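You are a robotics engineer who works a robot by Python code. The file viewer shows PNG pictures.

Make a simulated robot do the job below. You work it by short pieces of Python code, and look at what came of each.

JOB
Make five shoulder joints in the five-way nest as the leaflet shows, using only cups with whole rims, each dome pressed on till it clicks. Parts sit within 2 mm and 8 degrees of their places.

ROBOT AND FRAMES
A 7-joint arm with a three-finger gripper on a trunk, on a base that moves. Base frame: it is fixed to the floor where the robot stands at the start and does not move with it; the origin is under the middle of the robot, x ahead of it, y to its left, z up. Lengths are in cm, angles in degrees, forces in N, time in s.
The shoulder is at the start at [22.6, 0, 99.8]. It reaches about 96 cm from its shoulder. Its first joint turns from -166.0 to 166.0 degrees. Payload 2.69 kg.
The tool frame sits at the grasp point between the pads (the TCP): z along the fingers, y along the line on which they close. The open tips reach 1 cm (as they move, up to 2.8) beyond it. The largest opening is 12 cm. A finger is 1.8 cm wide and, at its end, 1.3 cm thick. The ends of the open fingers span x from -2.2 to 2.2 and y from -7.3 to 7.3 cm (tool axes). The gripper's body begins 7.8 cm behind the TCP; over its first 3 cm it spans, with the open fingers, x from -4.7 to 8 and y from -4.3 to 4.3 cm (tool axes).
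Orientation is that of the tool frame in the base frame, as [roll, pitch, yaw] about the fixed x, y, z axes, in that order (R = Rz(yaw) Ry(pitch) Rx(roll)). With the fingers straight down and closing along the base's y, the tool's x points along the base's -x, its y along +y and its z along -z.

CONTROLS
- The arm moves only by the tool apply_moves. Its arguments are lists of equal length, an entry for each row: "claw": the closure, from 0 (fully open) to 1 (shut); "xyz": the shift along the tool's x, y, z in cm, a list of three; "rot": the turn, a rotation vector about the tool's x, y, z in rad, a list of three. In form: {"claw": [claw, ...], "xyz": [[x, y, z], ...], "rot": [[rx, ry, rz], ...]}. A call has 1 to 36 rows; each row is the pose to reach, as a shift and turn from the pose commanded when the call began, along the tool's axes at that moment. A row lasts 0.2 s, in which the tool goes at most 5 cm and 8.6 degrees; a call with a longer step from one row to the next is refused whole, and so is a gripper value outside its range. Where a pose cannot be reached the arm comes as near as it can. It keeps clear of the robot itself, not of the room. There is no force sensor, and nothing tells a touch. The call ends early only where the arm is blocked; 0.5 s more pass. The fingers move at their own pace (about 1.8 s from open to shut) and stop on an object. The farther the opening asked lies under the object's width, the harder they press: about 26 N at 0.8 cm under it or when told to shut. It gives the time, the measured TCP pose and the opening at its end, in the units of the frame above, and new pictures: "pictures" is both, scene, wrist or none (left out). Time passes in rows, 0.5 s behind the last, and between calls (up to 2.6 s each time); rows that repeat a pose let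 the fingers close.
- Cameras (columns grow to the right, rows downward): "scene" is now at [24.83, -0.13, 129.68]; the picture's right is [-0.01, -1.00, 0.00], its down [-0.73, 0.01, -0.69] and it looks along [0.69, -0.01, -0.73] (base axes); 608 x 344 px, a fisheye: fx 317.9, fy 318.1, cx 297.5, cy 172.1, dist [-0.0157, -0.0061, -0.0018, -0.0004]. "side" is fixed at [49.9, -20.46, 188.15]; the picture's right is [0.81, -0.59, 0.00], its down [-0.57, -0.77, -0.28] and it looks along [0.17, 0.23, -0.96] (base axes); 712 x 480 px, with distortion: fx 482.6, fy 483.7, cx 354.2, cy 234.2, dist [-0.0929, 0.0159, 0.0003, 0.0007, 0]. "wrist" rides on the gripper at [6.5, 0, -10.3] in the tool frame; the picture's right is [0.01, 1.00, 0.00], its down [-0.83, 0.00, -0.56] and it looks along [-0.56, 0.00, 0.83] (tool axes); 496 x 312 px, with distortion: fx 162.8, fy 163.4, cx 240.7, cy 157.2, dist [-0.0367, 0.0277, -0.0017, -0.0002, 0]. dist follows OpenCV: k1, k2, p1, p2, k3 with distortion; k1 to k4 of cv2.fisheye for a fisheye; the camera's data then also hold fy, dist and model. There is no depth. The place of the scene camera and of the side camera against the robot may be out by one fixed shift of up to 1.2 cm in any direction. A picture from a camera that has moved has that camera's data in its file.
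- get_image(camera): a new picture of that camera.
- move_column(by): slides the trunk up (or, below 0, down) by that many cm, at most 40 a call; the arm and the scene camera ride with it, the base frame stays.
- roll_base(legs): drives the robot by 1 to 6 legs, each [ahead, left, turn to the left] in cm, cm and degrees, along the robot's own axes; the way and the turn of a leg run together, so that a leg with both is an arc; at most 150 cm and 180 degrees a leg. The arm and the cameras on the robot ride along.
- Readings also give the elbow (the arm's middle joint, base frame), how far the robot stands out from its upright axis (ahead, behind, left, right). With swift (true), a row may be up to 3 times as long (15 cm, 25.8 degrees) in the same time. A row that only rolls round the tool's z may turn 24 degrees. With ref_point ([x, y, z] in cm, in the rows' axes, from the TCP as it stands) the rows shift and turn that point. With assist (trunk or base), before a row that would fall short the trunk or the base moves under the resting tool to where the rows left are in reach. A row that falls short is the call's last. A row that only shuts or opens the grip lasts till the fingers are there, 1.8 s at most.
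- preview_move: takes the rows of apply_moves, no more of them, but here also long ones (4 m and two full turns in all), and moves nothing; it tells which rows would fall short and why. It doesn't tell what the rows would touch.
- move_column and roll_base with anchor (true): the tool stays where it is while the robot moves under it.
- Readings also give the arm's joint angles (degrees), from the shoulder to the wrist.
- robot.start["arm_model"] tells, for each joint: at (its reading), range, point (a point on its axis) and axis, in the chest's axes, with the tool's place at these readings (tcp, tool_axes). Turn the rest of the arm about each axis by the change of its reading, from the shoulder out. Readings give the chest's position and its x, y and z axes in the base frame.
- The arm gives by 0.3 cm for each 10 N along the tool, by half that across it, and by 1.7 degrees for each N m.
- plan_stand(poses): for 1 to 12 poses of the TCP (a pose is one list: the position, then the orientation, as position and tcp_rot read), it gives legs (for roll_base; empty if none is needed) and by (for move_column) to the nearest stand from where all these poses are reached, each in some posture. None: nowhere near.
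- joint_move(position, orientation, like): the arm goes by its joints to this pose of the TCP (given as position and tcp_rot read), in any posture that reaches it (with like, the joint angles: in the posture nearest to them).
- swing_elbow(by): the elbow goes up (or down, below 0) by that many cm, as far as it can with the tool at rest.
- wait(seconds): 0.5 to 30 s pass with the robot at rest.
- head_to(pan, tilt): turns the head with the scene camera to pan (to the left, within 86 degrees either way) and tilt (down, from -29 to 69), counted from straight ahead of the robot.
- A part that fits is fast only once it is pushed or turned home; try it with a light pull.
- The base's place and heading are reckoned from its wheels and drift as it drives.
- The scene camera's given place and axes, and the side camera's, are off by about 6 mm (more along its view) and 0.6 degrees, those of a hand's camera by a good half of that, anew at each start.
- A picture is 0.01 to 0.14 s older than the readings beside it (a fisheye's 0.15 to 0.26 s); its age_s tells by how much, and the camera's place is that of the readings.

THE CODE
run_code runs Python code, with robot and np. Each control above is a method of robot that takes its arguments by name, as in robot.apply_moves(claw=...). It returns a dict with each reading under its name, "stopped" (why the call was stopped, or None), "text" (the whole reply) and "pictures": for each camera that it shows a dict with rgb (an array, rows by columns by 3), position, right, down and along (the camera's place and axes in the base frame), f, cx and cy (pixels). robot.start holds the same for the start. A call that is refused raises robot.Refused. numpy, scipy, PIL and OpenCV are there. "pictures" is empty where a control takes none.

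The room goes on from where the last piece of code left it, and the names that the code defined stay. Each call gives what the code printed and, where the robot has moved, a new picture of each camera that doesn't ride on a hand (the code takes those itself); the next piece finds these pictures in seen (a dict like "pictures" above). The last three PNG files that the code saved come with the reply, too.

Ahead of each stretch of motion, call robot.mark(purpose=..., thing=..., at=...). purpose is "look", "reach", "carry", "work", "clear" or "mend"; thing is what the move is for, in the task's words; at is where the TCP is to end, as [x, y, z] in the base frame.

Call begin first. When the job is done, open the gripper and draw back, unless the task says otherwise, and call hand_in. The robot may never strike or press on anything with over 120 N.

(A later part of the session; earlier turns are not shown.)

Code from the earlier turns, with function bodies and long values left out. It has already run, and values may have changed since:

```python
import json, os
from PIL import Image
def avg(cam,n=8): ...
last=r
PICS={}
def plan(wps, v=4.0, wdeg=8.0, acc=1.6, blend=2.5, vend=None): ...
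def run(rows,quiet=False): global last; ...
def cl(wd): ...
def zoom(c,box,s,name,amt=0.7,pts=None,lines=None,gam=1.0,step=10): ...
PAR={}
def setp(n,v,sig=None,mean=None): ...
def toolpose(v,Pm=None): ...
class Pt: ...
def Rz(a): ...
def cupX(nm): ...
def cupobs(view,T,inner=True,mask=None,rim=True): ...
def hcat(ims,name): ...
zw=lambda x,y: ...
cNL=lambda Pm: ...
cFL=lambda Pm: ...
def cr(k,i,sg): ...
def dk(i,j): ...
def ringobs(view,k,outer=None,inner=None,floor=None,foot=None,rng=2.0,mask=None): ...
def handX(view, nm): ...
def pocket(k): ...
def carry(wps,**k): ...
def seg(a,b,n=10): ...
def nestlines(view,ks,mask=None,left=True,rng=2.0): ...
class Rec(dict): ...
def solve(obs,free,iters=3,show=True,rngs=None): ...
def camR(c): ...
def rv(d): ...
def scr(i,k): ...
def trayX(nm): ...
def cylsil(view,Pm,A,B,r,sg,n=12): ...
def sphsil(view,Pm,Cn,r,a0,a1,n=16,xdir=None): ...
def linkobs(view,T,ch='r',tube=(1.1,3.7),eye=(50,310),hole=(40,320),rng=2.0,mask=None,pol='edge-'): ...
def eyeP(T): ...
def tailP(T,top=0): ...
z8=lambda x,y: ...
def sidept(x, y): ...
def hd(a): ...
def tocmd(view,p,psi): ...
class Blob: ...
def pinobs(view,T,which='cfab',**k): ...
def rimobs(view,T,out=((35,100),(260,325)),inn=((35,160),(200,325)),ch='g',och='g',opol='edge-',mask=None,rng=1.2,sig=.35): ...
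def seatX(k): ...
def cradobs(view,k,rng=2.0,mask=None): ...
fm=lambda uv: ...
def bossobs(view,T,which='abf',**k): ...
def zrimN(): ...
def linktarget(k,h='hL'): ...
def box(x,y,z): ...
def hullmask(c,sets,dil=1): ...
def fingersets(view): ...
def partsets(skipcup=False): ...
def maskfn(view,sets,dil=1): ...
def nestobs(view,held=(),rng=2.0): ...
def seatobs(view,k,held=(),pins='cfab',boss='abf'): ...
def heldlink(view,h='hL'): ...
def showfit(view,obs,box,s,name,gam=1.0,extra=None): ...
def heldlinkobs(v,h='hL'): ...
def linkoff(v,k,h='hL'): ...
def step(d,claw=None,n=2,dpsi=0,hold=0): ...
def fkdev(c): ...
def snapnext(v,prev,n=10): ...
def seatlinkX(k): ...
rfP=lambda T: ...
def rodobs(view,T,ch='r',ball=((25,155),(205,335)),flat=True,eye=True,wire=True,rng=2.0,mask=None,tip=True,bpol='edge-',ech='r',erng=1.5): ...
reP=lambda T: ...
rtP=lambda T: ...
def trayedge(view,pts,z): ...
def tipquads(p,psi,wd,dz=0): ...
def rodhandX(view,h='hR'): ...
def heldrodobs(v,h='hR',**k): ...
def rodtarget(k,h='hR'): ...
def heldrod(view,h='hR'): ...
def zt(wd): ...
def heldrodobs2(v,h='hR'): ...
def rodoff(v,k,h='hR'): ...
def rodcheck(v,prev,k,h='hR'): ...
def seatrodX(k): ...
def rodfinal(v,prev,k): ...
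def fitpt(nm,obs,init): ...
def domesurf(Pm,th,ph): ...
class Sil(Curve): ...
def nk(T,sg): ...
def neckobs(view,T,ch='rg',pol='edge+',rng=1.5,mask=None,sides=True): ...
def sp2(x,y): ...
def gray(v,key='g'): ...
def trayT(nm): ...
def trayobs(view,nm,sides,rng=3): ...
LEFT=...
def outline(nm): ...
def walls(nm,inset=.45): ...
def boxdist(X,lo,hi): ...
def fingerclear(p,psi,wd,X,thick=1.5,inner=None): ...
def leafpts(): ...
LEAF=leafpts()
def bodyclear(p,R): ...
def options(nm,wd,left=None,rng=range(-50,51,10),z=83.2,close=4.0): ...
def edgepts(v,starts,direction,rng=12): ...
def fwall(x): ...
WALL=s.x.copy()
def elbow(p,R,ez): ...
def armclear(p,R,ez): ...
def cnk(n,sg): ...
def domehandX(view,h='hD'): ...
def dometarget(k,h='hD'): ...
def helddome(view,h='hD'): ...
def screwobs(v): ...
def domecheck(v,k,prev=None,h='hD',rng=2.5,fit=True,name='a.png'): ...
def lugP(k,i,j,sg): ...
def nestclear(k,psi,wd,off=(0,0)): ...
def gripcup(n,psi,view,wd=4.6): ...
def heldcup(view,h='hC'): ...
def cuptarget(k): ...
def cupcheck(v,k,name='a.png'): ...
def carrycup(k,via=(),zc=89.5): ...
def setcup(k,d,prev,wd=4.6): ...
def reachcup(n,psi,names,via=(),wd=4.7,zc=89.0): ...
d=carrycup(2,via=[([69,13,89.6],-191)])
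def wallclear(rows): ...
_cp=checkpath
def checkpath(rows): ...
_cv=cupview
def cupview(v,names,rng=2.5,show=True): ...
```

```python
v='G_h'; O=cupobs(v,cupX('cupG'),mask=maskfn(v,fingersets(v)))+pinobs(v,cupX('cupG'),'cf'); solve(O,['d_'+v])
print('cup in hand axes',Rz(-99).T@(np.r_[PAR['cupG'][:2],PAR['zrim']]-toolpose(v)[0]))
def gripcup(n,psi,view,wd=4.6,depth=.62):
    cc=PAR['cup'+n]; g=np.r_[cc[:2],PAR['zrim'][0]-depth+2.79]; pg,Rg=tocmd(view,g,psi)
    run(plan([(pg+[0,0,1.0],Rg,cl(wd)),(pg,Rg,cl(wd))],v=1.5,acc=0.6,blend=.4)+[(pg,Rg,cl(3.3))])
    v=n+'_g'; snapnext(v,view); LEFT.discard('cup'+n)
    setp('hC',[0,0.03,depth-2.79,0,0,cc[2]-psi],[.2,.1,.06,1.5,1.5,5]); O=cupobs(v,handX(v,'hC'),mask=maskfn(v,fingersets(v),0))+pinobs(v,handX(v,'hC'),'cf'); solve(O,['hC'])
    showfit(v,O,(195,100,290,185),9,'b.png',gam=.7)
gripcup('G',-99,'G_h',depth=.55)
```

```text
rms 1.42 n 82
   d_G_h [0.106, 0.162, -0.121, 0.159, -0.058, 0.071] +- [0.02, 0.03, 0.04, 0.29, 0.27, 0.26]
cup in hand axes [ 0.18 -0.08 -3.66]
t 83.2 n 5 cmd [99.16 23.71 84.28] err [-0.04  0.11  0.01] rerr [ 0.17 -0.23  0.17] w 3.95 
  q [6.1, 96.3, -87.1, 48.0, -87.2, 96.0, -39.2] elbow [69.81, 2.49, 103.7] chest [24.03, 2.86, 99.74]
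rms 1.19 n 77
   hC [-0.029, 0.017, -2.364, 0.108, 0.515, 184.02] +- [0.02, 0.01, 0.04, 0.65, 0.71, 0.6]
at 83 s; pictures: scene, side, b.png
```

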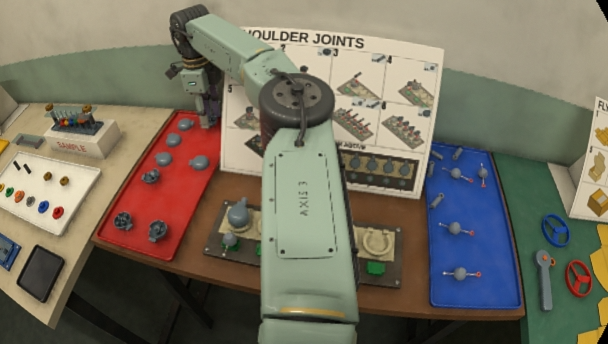

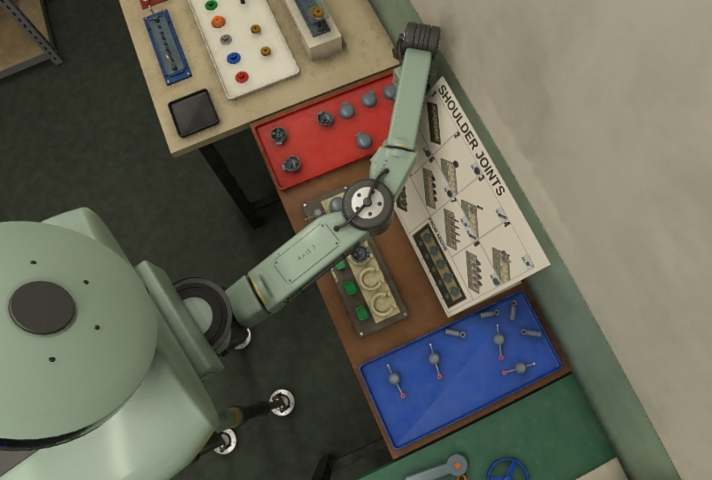

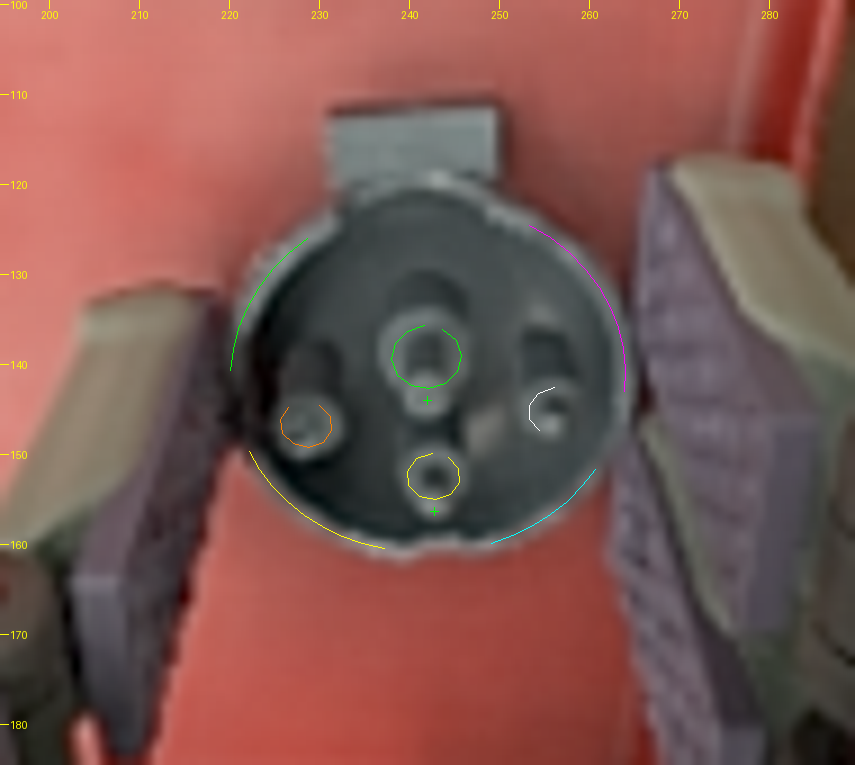

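```python
d=carrycup(3,via=[([92,27,89.3],-106),([72,17,89.9],-150)],zc=89.6)
```

```text
[65.56 -5.4  85.29] -196.1283556941833 {'lug': np.float64(0.18), 'cradle': np.float64(1.79), 'parts': np.float64(0.31)}
wall 1.2 clear body/arm [2.2 1.8]
19 every row is in reach
t 87.3 n 19 cmd [65.56 -5.4  86.39] err [ 0.03 -0.02 -0.06] rerr [ 0.19 -0.06  0.23] w 3.95 
  q [83.9, 99.4, -75.1, 134.9, -72.7, 93.5, 68.5] elbow [40.85, -31.77, 106.36] chest [24.15, 3.0, 99.69]
rms 0.45 n 113
   d_P4_h [0.1, -0.131, -0.086, 0.307, 0.201, 0.251] +- [0.02, 0.01, 0.01, 0.07, 0.17, 0.06]
place - cup [-0.09  0.12 -1.01]
at 87 s; pictures: scene, side, a.png
```

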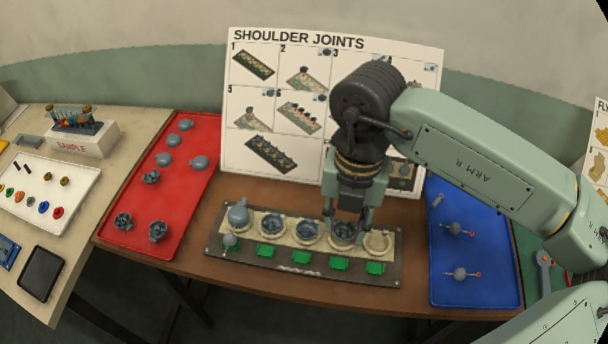

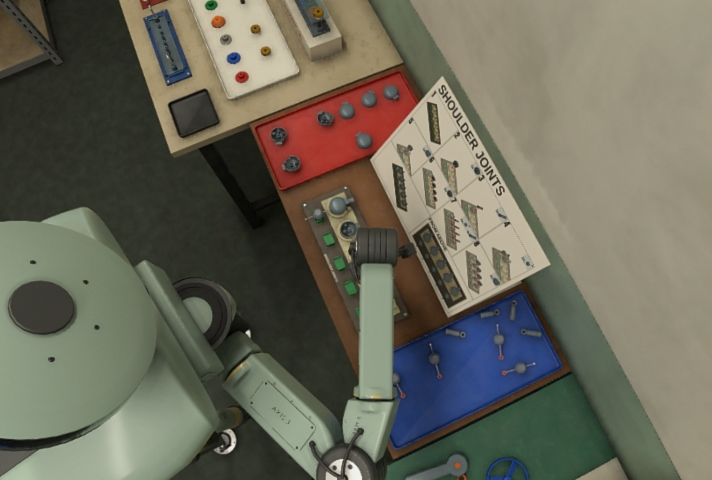

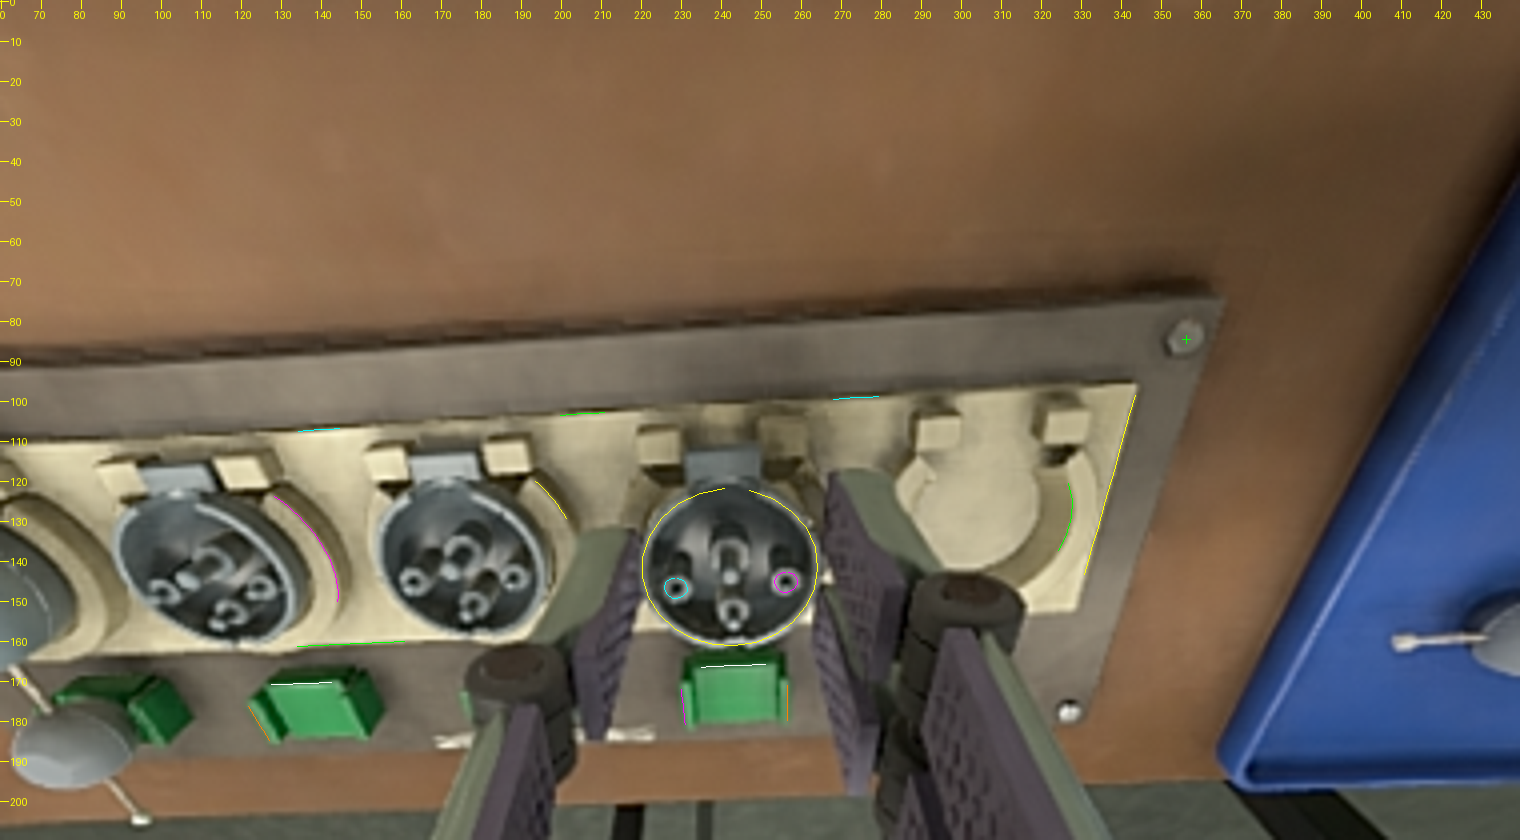

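```python
setcup(3,d*[.9,.95,1],'P4_h'); os.replace('a.png','b.png')
assert abs(PAR['seat3'][:2]).max()<.15
options('cupB',4.7,z=84.05,rng=range(-20,21,10))
reachcup('B',-123,'BF',via=[([67,13,89.5],-160)])
```

```text
t 88.8 n 6 cmd [65.49 -5.31 85.34] err [-0.03 -0.05 -0.08] rerr [ 0.07 -0.12  0.23] w 4.56 
  q [84.0, 98.8, -76.6, 135.9, -74.3, 92.7, 69.0] elbow [40.87, -31.96, 105.9] chest [24.14, 3.0, 99.69]
rms 0.5 n 223
   d_P4_o [-0.009, -0.118, -0.122, 0.195, 0.169, 0.257] +- [0.01, 0.01, 0.01, 0.06, 0.1, 0.05]
   seat3 [-0.044, -0.018, -0.014, 0.134, -0.667, 0.92] +- [0.01, 0.01, 0.02, 0.45, 0.47, 0.58]
cupB  -143:[2.6 0.7 0.4 19.2] -133:[3.2 0.5 0.8 19.0] -123:[3.8 0.3 1.2 18.7] -113:[4.3 0.3 1.2 18.7] -103:[4.8 0.4 0.8 18.9]
cupB  -323:[3.8 -0.1 0.8 19.2] -313:[4.5 -0.1 1.2 19.0] -303:[5.1 -0.1 1.2 18.7] -293:[5.5 0.1 0.8 18.7] -283:[5.0 0.4 0.4 18.9]
wall 24.1 clear body/arm [ 9.7 15.9]
15 every row is in reach
t 92.2 n 15 cmd [68.76 37.2  85.7 ] err [-0.07  0.06 -0.02] rerr [ 0.22 -0.02  0.1 ] w 4.56 
  q [8.7, 103.3, -86.4, 104.8, -76.3, 89.8, 39.3] elbow [69.42, 1.24, 108.37] chest [24.12, 2.96, 99.81]
rms 0.79 n 104
   d_B_h [-0.153, 0.082, -0.094, 0.282, 0.048, 0.103] +- [0.02, 0.02, 0.03, 0.25, 0.16, 0.09]
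cup in hand axes [-0.01  0.17 -3.69]
at 92 s; pictures: scene, side, b.png, a.png
```

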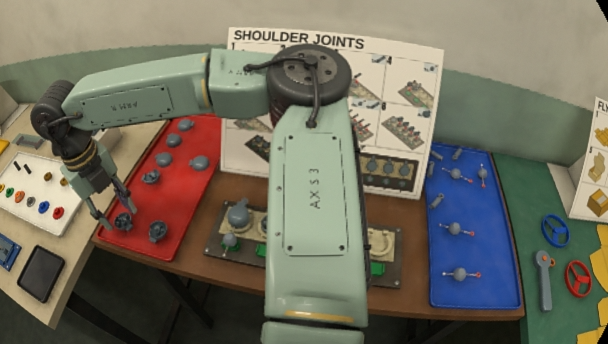

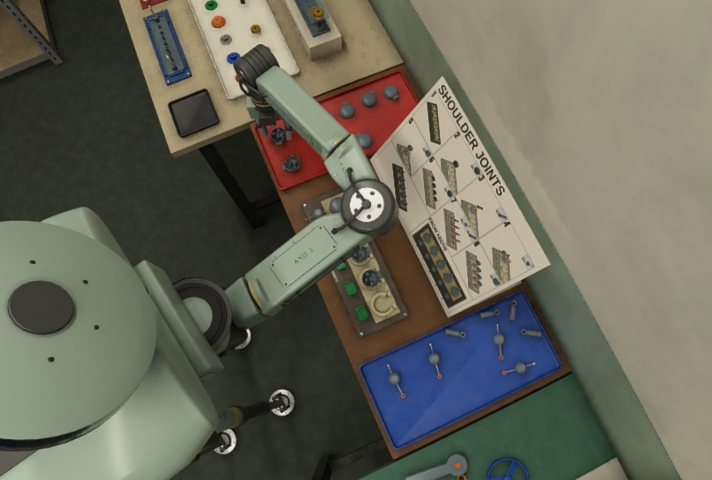

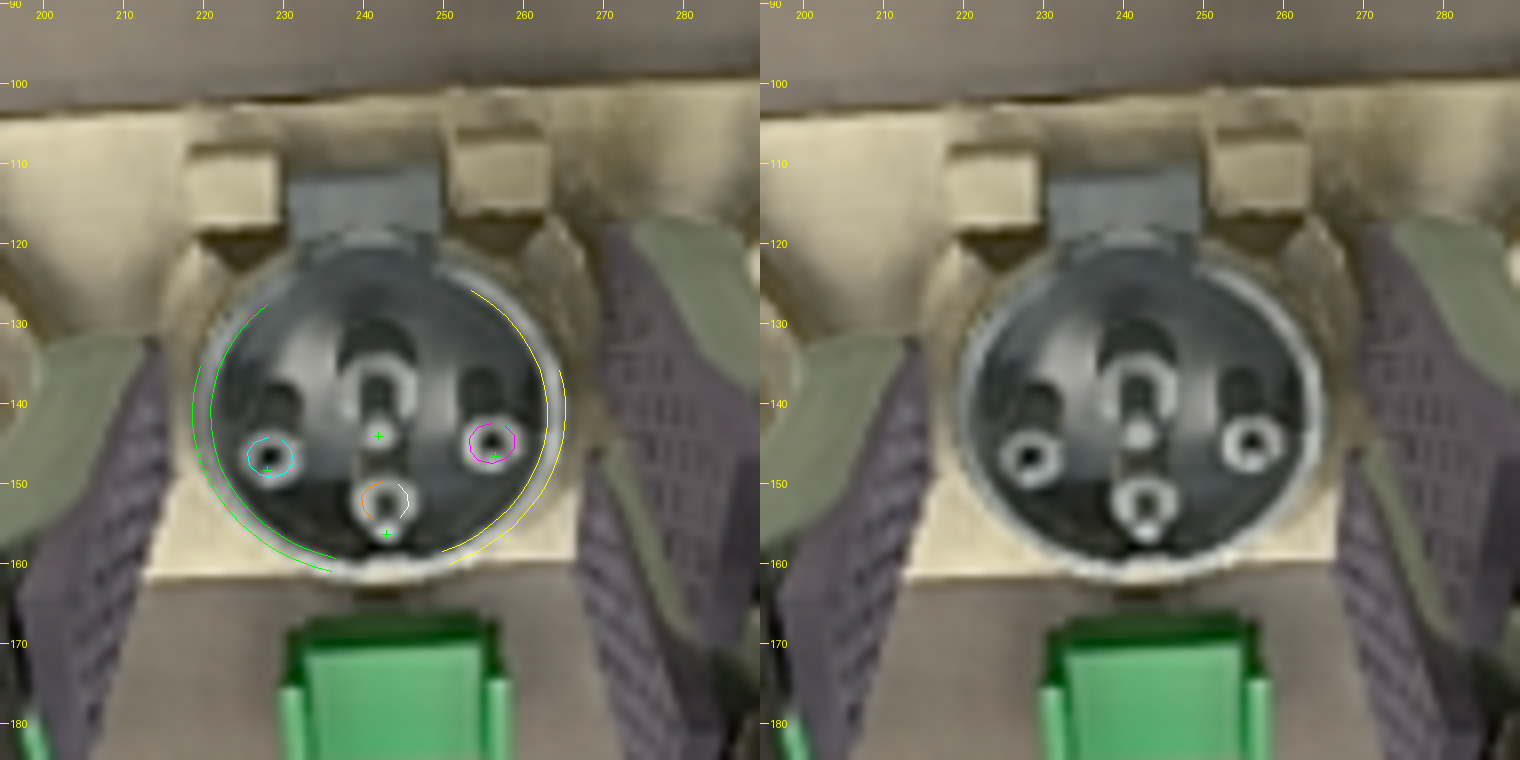

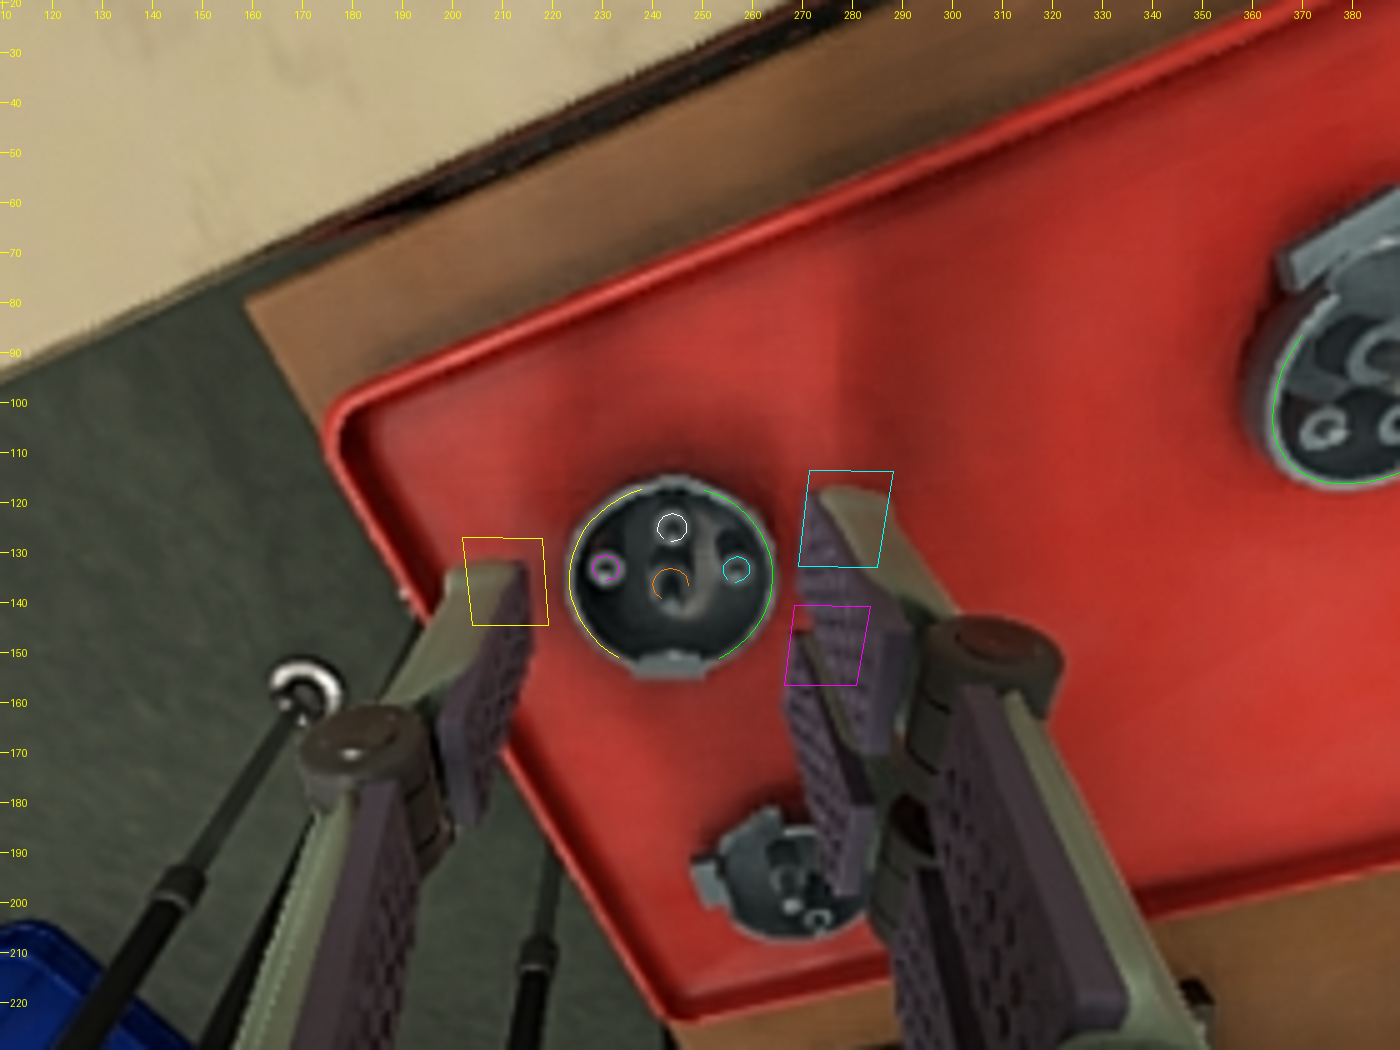

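```python
import inspect
print(PAR['d_B_h'],PAR['cupB'])
PAR['d_B_h'][:2]*=0.7
robot.mark(purpose='reach',thing='cup with a whole rim',at=[float(x) for x in np.r_[PAR['cupB'][:2],PAR['zrim'][0]-.62+2.79]])
gripcup('B',-123,'B_h')
print(PAR['hC'])
```

```text
[-0.15  0.08 -0.09  0.28  0.05  0.1 ] [  68.76   37.2  -123.06]
t 93.9 n 5 cmd [68.87 37.15 84.18] err [ 0.05 -0.03  0.05] rerr [ 0.22 -0.03  0.2 ] w 3.87 
  q [8.9, 102.3, -87.7, 105.1, -77.6, 88.8, 39.2] elbow [69.27, 1.08, 107.78] chest [24.12, 2.96, 99.81]
rms 0.9 n 79
   hC [0.012, 0.027, -2.218, 0.092, -0.019, 0.254] +- [0.02, 0.01, 0.04, 0.57, 0.68, 0.49]
[ 0.01  0.03 -2.22  0.09 -0.02  0.25]
at 94 s; pictures: scene, side, b.png
```

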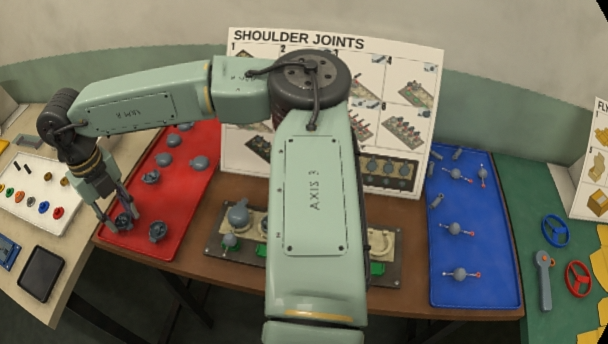

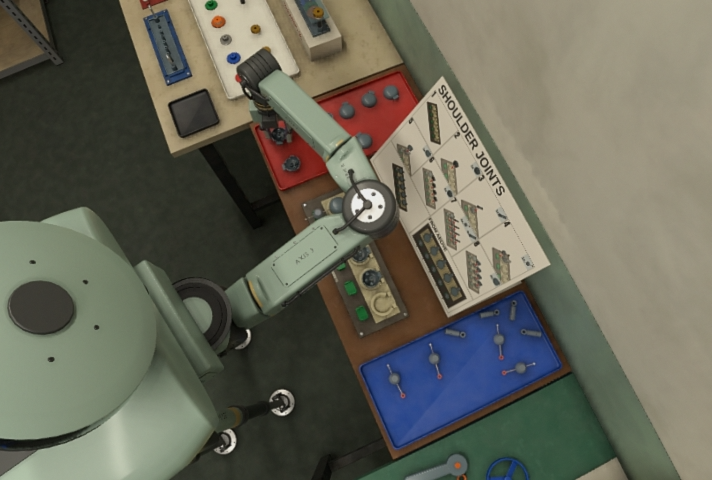

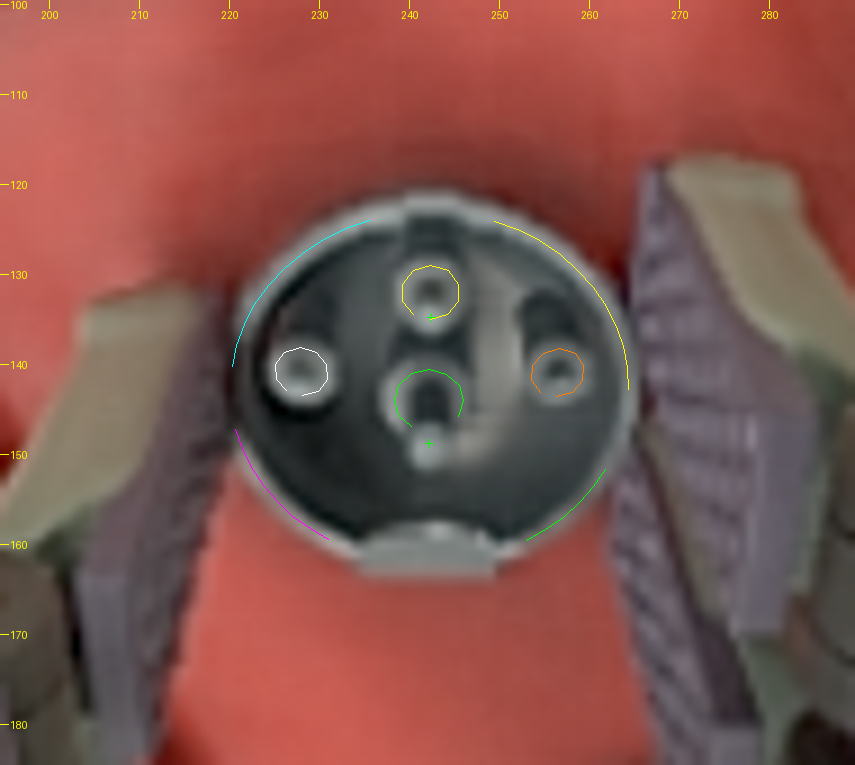

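```python
d=carrycup(4,via=[([68,13,89.8],-65)]); print(d)
```

```text
[ 64.26 -11.53  85.14] -12.362297662473013 {'lug': np.float64(0.02), 'cradle': np.float64(1.96), 'parts': np.float64(0.35)}
wall 27.7 clear body/arm [12.1 15.9]
20 every row is in reach
t 98.4 n 20 cmd [ 64.26 -11.53  86.24] err [ 0.14  0.01 -0.02] rerr [ 0.27 -0.16  0.16] w 3.92 
  q [93.0, 95.7, -74.4, 133.5, -74.9, 96.9, -125.7] elbow [35.55, -32.89, 104.34] chest [24.07, 2.97, 99.76]
rms 0.43 n 148
   d_P5_h [0.161, -0.14, -0.144, 0.298, 0.122, 0.247] +- [0.02, 0.01, 0.02, 0.1, 0.17, 0.04]
place - cup [-0.16  0.13 -0.96]
[-0.16  0.13 -0.96]
at 98 s; pictures: scene, side, a.png
```

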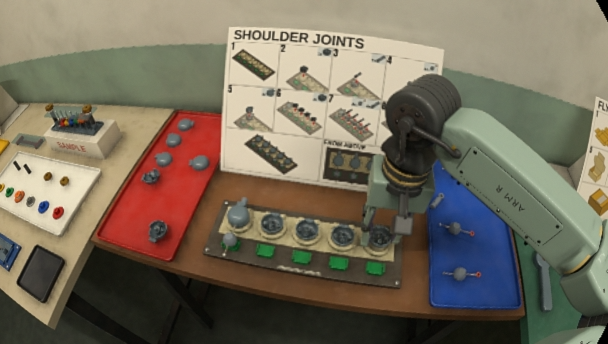

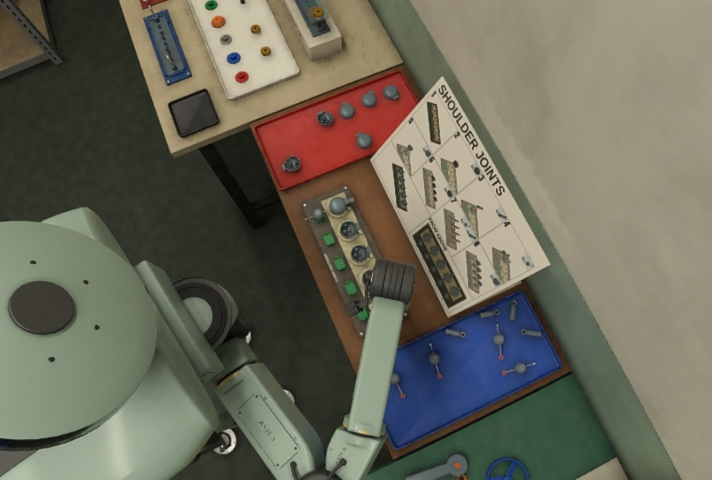

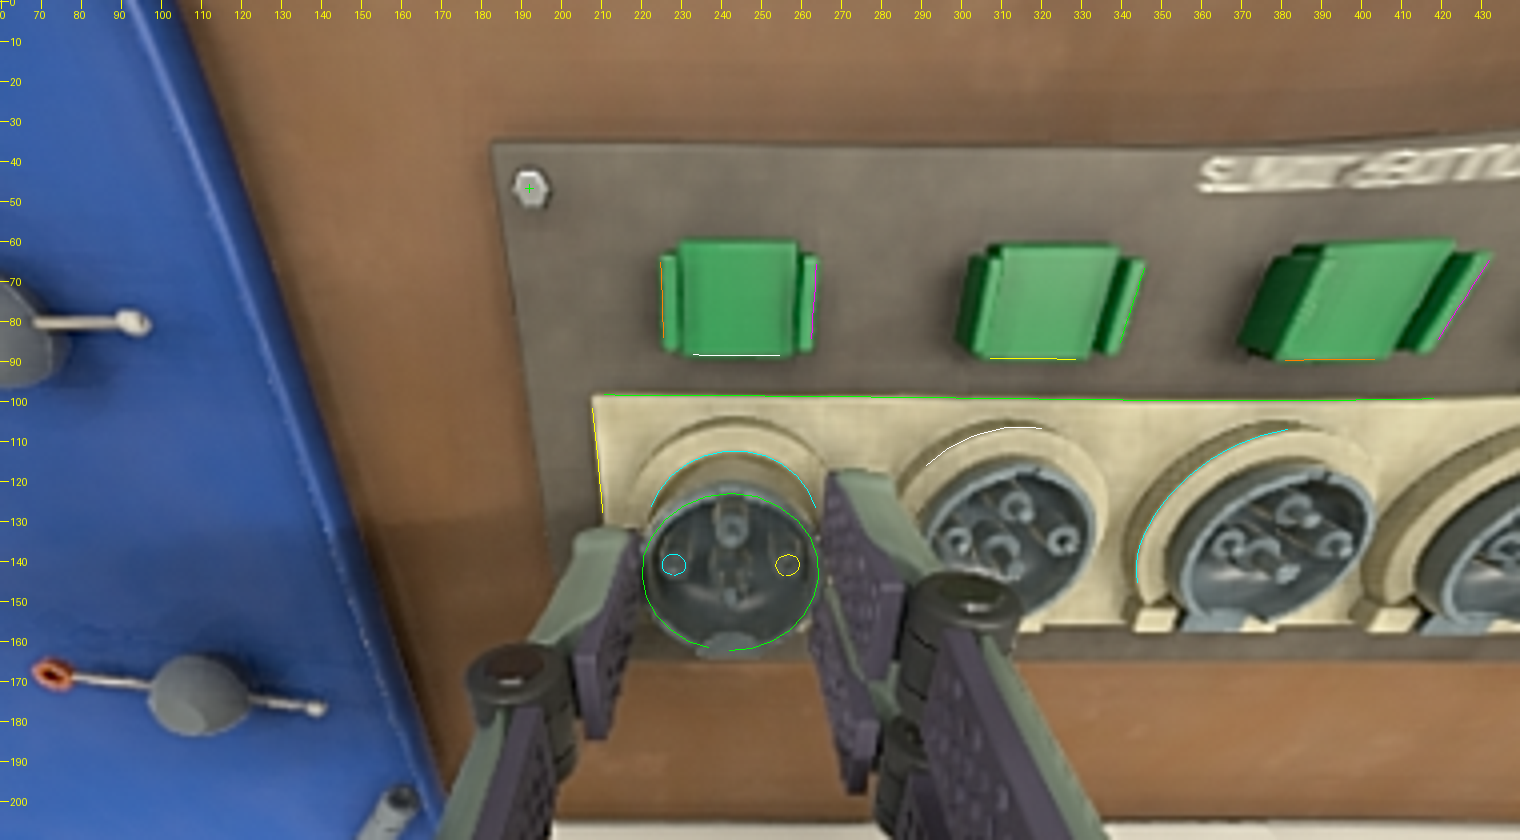

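```python
setcup(4,d*[.9,.9,1],'P5_h')
print(PAR['seat4'])
```

```text
t 99.9 n 6 cmd [ 64.14 -11.43  85.25] err [ 0.06  0.08 -0.1 ] rerr [ 0.27 -0.16  0.16] w 4.62 
  q [93.1, 95.1, -75.6, 134.3, -76.1, 96.3, -125.4] elbow [35.4, -33.33, 103.73] chest [24.08, 2.97, 99.76]
rms 0.66 n 232
   d_P5_o [0.133, -0.054, -0.084, 0.267, 0.155, 0.316] +- [0.01, 0.01, 0.02, 0.07, 0.1, 0.04]
   seat4 [-0.001, 0.04, -0.02, 0.046, 0.48, 0.302] +- [0.01, 0.01, 0.02, 0.45, 0.5, 0.56]
[-0.    0.04 -0.02  0.05  0.48  0.3 ]
at 100 s; pictures: scene, side, a.png
```

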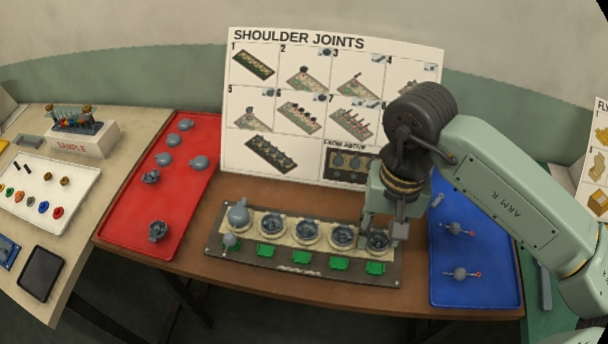

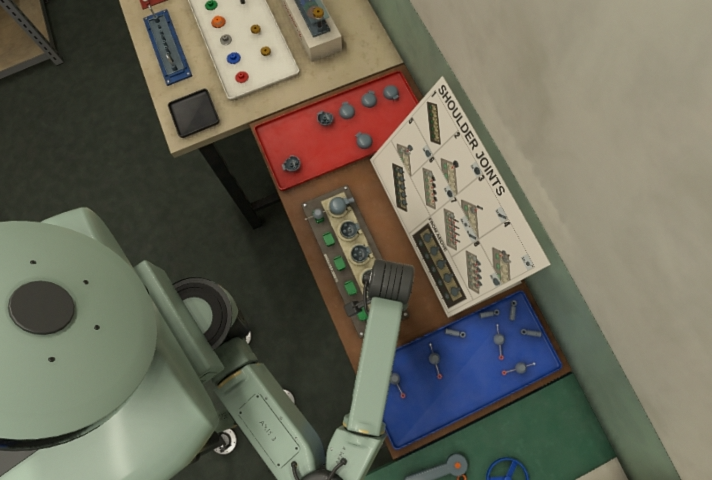

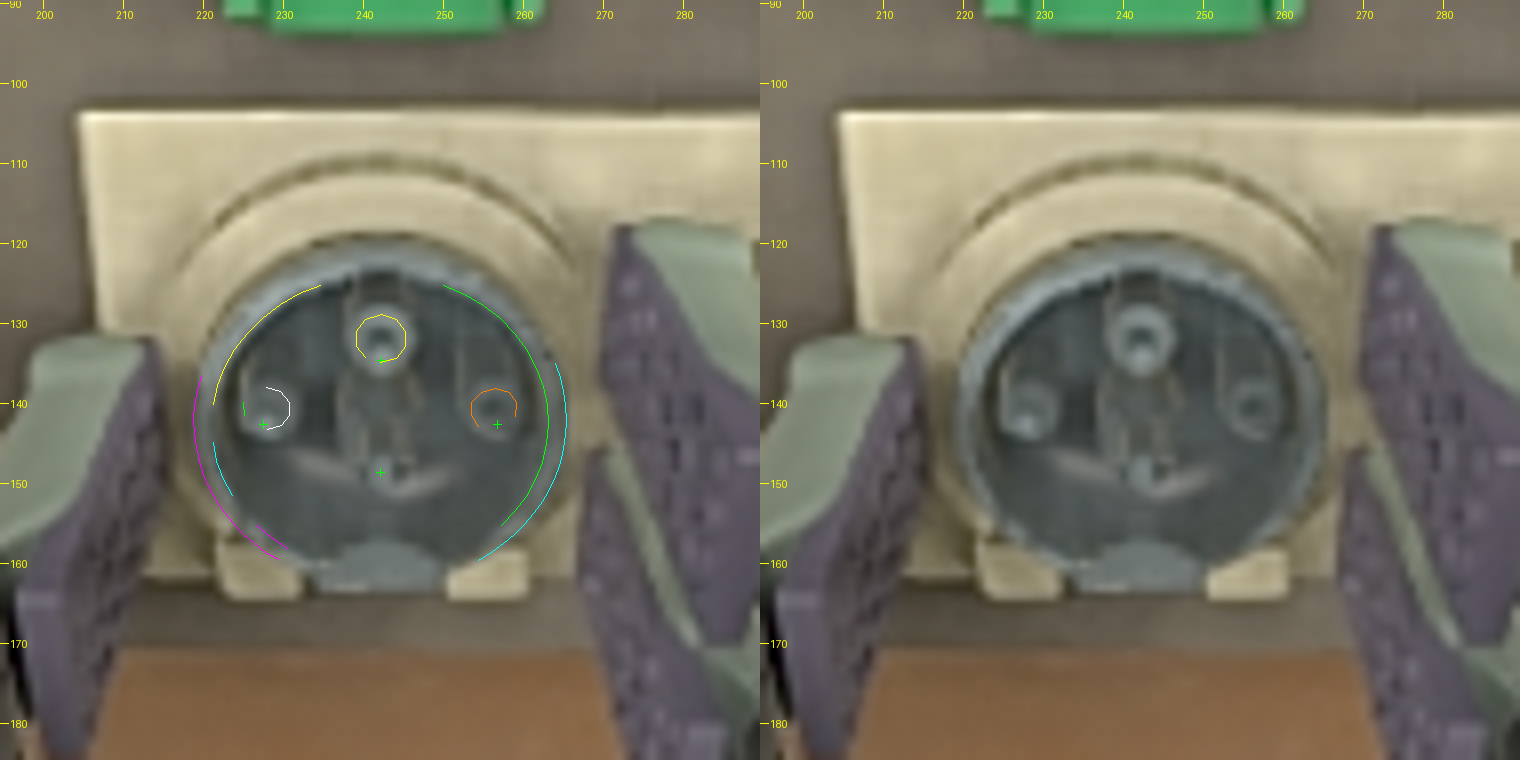

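```python
for k,v in PAR.items():
    if not k.startswith('d_'): print(k,np.round(v,3).tolist())
print(list(PICS))
```

```text
he [0.236, -0.214, 0.279, 0.012, 0.78, -0.131]
intr [-0.456, -0.587, -1.187]
rim [1.896]
sock [-0.307, 1.21, 0.006, 0.253]
cboss [0.178, -0.322, 0.34, 0.471]
fboss [-1.059, -0.129, 0.271, 0.2]
zrim [81.921]
cupA [67.15, 28.7, 170.0]
cupB [68.765, 37.203, -123.055]
cupC [73.201, 30.754, -21.449]
cupD [74.45, 35.717, -8.2]
cupE [79.154, 26.338, -121.667]
cupF [80.803, 34.115, 91.999]
cupG [99.266, 23.875, 85.575]
pad [0.891, 1.305, 4.717, 0.15]
zt_start2 [0.977]
zt_look1 [2.052]
zt_E_hover [2.71]
nest [69.495, 12.821, -12.108]
pitch [6.221]
ring [2.601, 2.018, 82.115]
floor [1.531, 81.321]
cream [-3.003, 2.985, 3.187]
crad [-5.799, -4.111, 1.481, 82.308]
dark [-7.581, 4.624, 4.749, 80.825, 80.033]
hE [0.186, 0.048, -2.579, 2.098, -6.178, 1.904]
screw [-6.82, 3.803, 4.032, 81.174]
ztray [80.22]
eye [0.626, 0.3, 0.865]
tube [0.552, 3.864]
L1 [83.945, -28.256, 154.809]
L2 [88.495, -29.057, -136.653]
L3 [86.034, -35.276, -44.209]
L4 [74.556, -27.471, 131.104]
L5 [72.708, -35.114, -63.609]
ball [1.18, 1.151, 0.665]
reye [3.911, 0.336, 0.95, 0.041]
rtip [-3.2, 0.95]
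R1 [56.694, -25.926, -100.832]
R2 [66.249, -27.741, -112.391]
R3 [64.141, -36.731, 22.998]
R4 [80.335, -33.087, -123.46]
R5 [80.199, -40.639, 158.926]
pins [0.164, 0.53, -1.096, 0.467, -0.29, 1.226, 0.31]
rimio [2.005, 1.812]
hL [-2.484, -0.023, -2.885, 0.671, 0.313, 0.565]
hcup [1.601]
seat0 [0.003, 0.001, 0.007, -0.061, -0.196, -0.532]
seat1 [0.108, 0.002, -0.02, -0.262, 0.44, 0.274]
seat2 [0.027, 0.014, -0.016, -0.011, -0.659, -0.307]
seat3 [-0.044, -0.018, -0.014, 0.134, -0.667, 0.92]
seat4 [-0.001, 0.04, -0.02, 0.046, 0.48, 0.302]
crad2 [1.466, -3.946, 81.852]
sl0 [0.029, 0.004, 0.254, -0.737, -4.663, -0.033]
sl1 [0.0, 0.0, 0.0, 0.0, 0.0, 0.0]
sl2 [0.0, 0.0, 0.0, 0.0, 0.0, 0.0]
sl3 [0.0, 0.0, 0.0, 0.0, 0.0, 0.0]
sl4 [0.0, 0.0, 0.0, 0.0, 0.0, 0.0]
flat [1.038]
hR [0.022, 0.029, -2.357, 0.63, -0.217, 180.176]
sr0 [0.076, 0.014, 0.19, 0.668, 0.643, -0.254]
sr1 [0.0, 0.0, 0.0, 0.0, 0.0, 0.0]
sr2 [0.0, 0.0, 0.0, 0.0, 0.0, 0.0]
sr3 [0.0, 0.0, 0.0, 0.0, 0.0, 0.0]
sr4 [0.0, 0.0, 0.0, 0.0, 0.0, 0.0]
lfBL [83.376, 18.687, 80.322]
lfBR [74.504, -22.675, 80.4]
lfTR [89.336, -25.782, 106.387]
lfTL [98.102, 15.445, 106.589]
dsh [2.005, 1.603, 3.965]
dneck [2.503, 0.803, 1.171]
domea [85.215, 23.413, 97.5]
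domeb [86.577, 32.754, 64.929]
domec [93.04, 23.182, 12.801]
domed [93.155, 32.06, 35.588]
domee [99.104, 30.612, -92.038]
trayR [83.496, 29.449, -12.239]
trayB [69.906, -32.831, -12.411]
tsz [20.633, 9.598, 81.098]
cneck [2.476, 0.79, -0.657]
hD [-0.015, 0.025, -2.886, 0.95, 0.73, 202.672]
lug [1.976, 2.65, 0.94, 1.893, 82.109]
hC [0.012, 0.027, -2.218, 0.092, -0.019, 0.254]
['start2', 'look1', 'E_hover', 'E_low', 'E_grip', 'P1_hover', 'P1_down', 'P1_open', 'S1', 'L5_hover', 'C2', 'L5_down', 'L5_grip', 'K1_a', 'K1_b', 'K1_c', 'K1_d', 'R3_h', 'R3_d', 'R3_g', 'Q1_a', 'Q1_b', 'Q1_c', 'Q1_d', 'Dc_h', 'Dc_d', 'Dc_g', 'M1_a', 'M1_b', 'M1_c', 'M1_d', 'M1_e', 'M1_f', 'M1_g', 'M1_h', 'C_h', 'C_g', 'P2_h', 'P2_o', 'D_h', 'D_g', 'P3_h', 'P3_o', 'G_h', 'G_g', 'P4_h', 'P4_o', 'B_h', 'B_g', 'P5_h', 'P5_o']
at 100 s; pictures: none, as the robot has not moved
```

```python
from PIL import ImageDraw
def planmap(extra=(),box_=(68,96,-46,-18),s=30,name='m.png',left=None):
    x0,x1,y0,y1=box_; im=Image.new('RGB',(int((y1-y0)*s),int((x1-x0)*s)),(30,30,60)); d=ImageDraw.Draw(im)
    f=lambda P:((y1-P[1])*s,(x1-P[0])*s)
    for x in range(int(x0),int(x1)+1,2): d.line([f((x,y0)),f((x,y1))],fill=(50,50,80)); d.text((2,f((x,0))[1]),str(x))
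    for y in range(int(y0),int(y1)+1,2): d.line([f((x0,y)),f((x1,y))],fill=(50,50,80)); d.text((f((0,y))[0],2),str(y))
    def dots(X,c,r=1):
        for P in X: u,v=f(P); d.ellipse([u-r,v-r,u+r,v+r],fill=c)
    for t in('trayB','trayR'): dots(walls(t),(80,160,255)); dots(walls(t,0),(60,90,200))
    for n in (left or LEFT): dots(outline(n),(220,220,220)); d.text(f(PAR[n][:2]),n,fill=(255,255,0))
    d.line([f(PAR[k]) for k in('lfBL','lfBR','lfTR','lfTL','lfBL')],fill=(255,120,120))
    for z in (84,88,92,96,100):
        t=(z-80.4)/26; P=PAR['lfBR']*(1-t)+PAR['lfTR']*t; d.text(f(P),'z%d'%z,fill=(255,120,120)); dots([P],(255,0,0),3)
    for Q in extra: d.line([f(P) for P in Q],fill=(0,255,0))
    im.save(name); return im
planmap()
c=avg('side',10); PICS['S3']=dict(c,grp=PICS['S1']['grp'])
zoom(PICS['S3'],(420,270,580,400),7,'z.png',gam=.8)
print(LEAF.shape,LEAF.min(0),LEAF.max(0))
```

```text
(5185, 3) [ 74.5  -25.78  80.32] [ 98.1   18.69 106.59]
at 100 s; pictures: m.png, z.png
```

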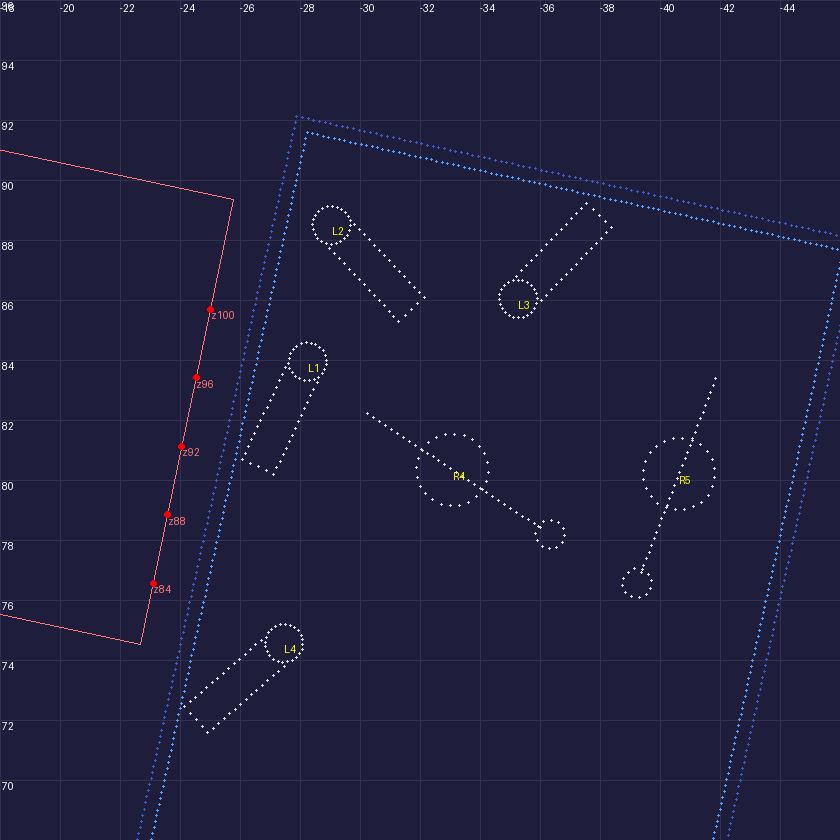

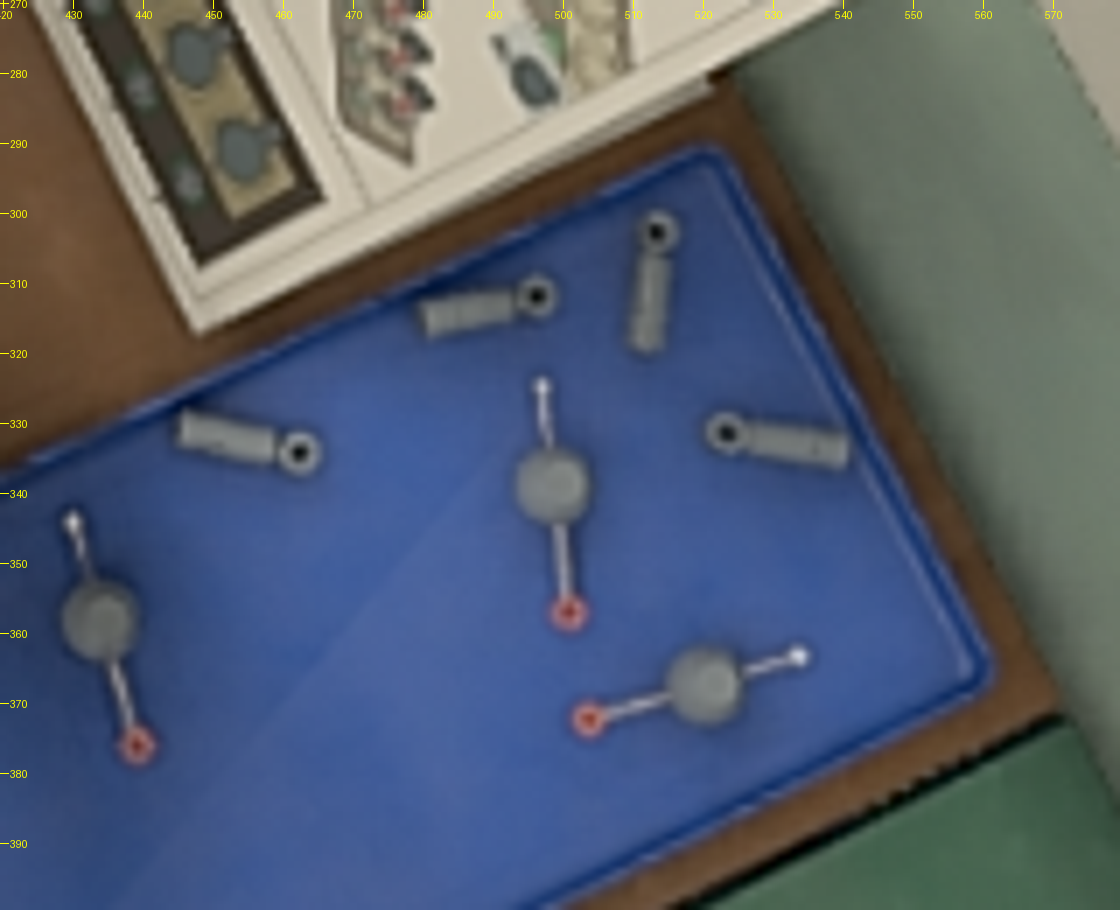

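```python
c=avg('scene',10); print({k:v for k,v in c.items() if k!='rgb'}); print(PICS['C2'].get('grp'),PICS['C2']['position'],[k for k in PAR if k.startswith('d_') and k[2:] not in PICS])
PICS['C3']=dict(c,grp=PICS['C2']['grp'])
p,R=toolpose('P5_o')
def bx(lo,hi):
    L=[]
    for z in(lo[2],hi[2]): L.append(np.array([[lo[0],lo[1],z],[hi[0],lo[1],z],[hi[0],hi[1],z],[lo[0],hi[1],z],[lo[0],lo[1],z]]))
    return L
ex=[e@R.T+p for e in bx([-4.7,-4.3,-17],[4.7,4.3,-7.8])+bx([4,-2.5,-14],[9,2.5,-7.8])]
hcat([showfit('C3',[],(345,95,455,255),6,None,gam=.7,extra=ex),zoom(PICS['C3'],(345,95,455,255),6,None,gam=.7)],'a.png')
zoom(PICS['L5_hover'],(0,0,496,312),3,'b.png',gam=.7)
zoom(PICS['R3_h'],(0,0,496,312),3,'c.png',gam=.7)
```

```text
{'position': array([ 36.34,   2.81, 129.58]), 'right': array([-0.02, -1.  ,  0.  ]), 'down': array([-0.73,  0.01, -0.69]), 'along': array([ 0.69, -0.01, -0.73]), 'f': 317.9, 'cx': 297.5, 'cy': 172.1, 'fy': 318.1, 'dist': array([-0.02, -0.01, -0.  , -0.  ]), 'model': 'fisheye', 'age_s': 0.249}
scene [ 36.34   2.81 129.8 ] ['d_side', 'd_scene']
at 100 s; pictures: a.png, b.png, c.png
```

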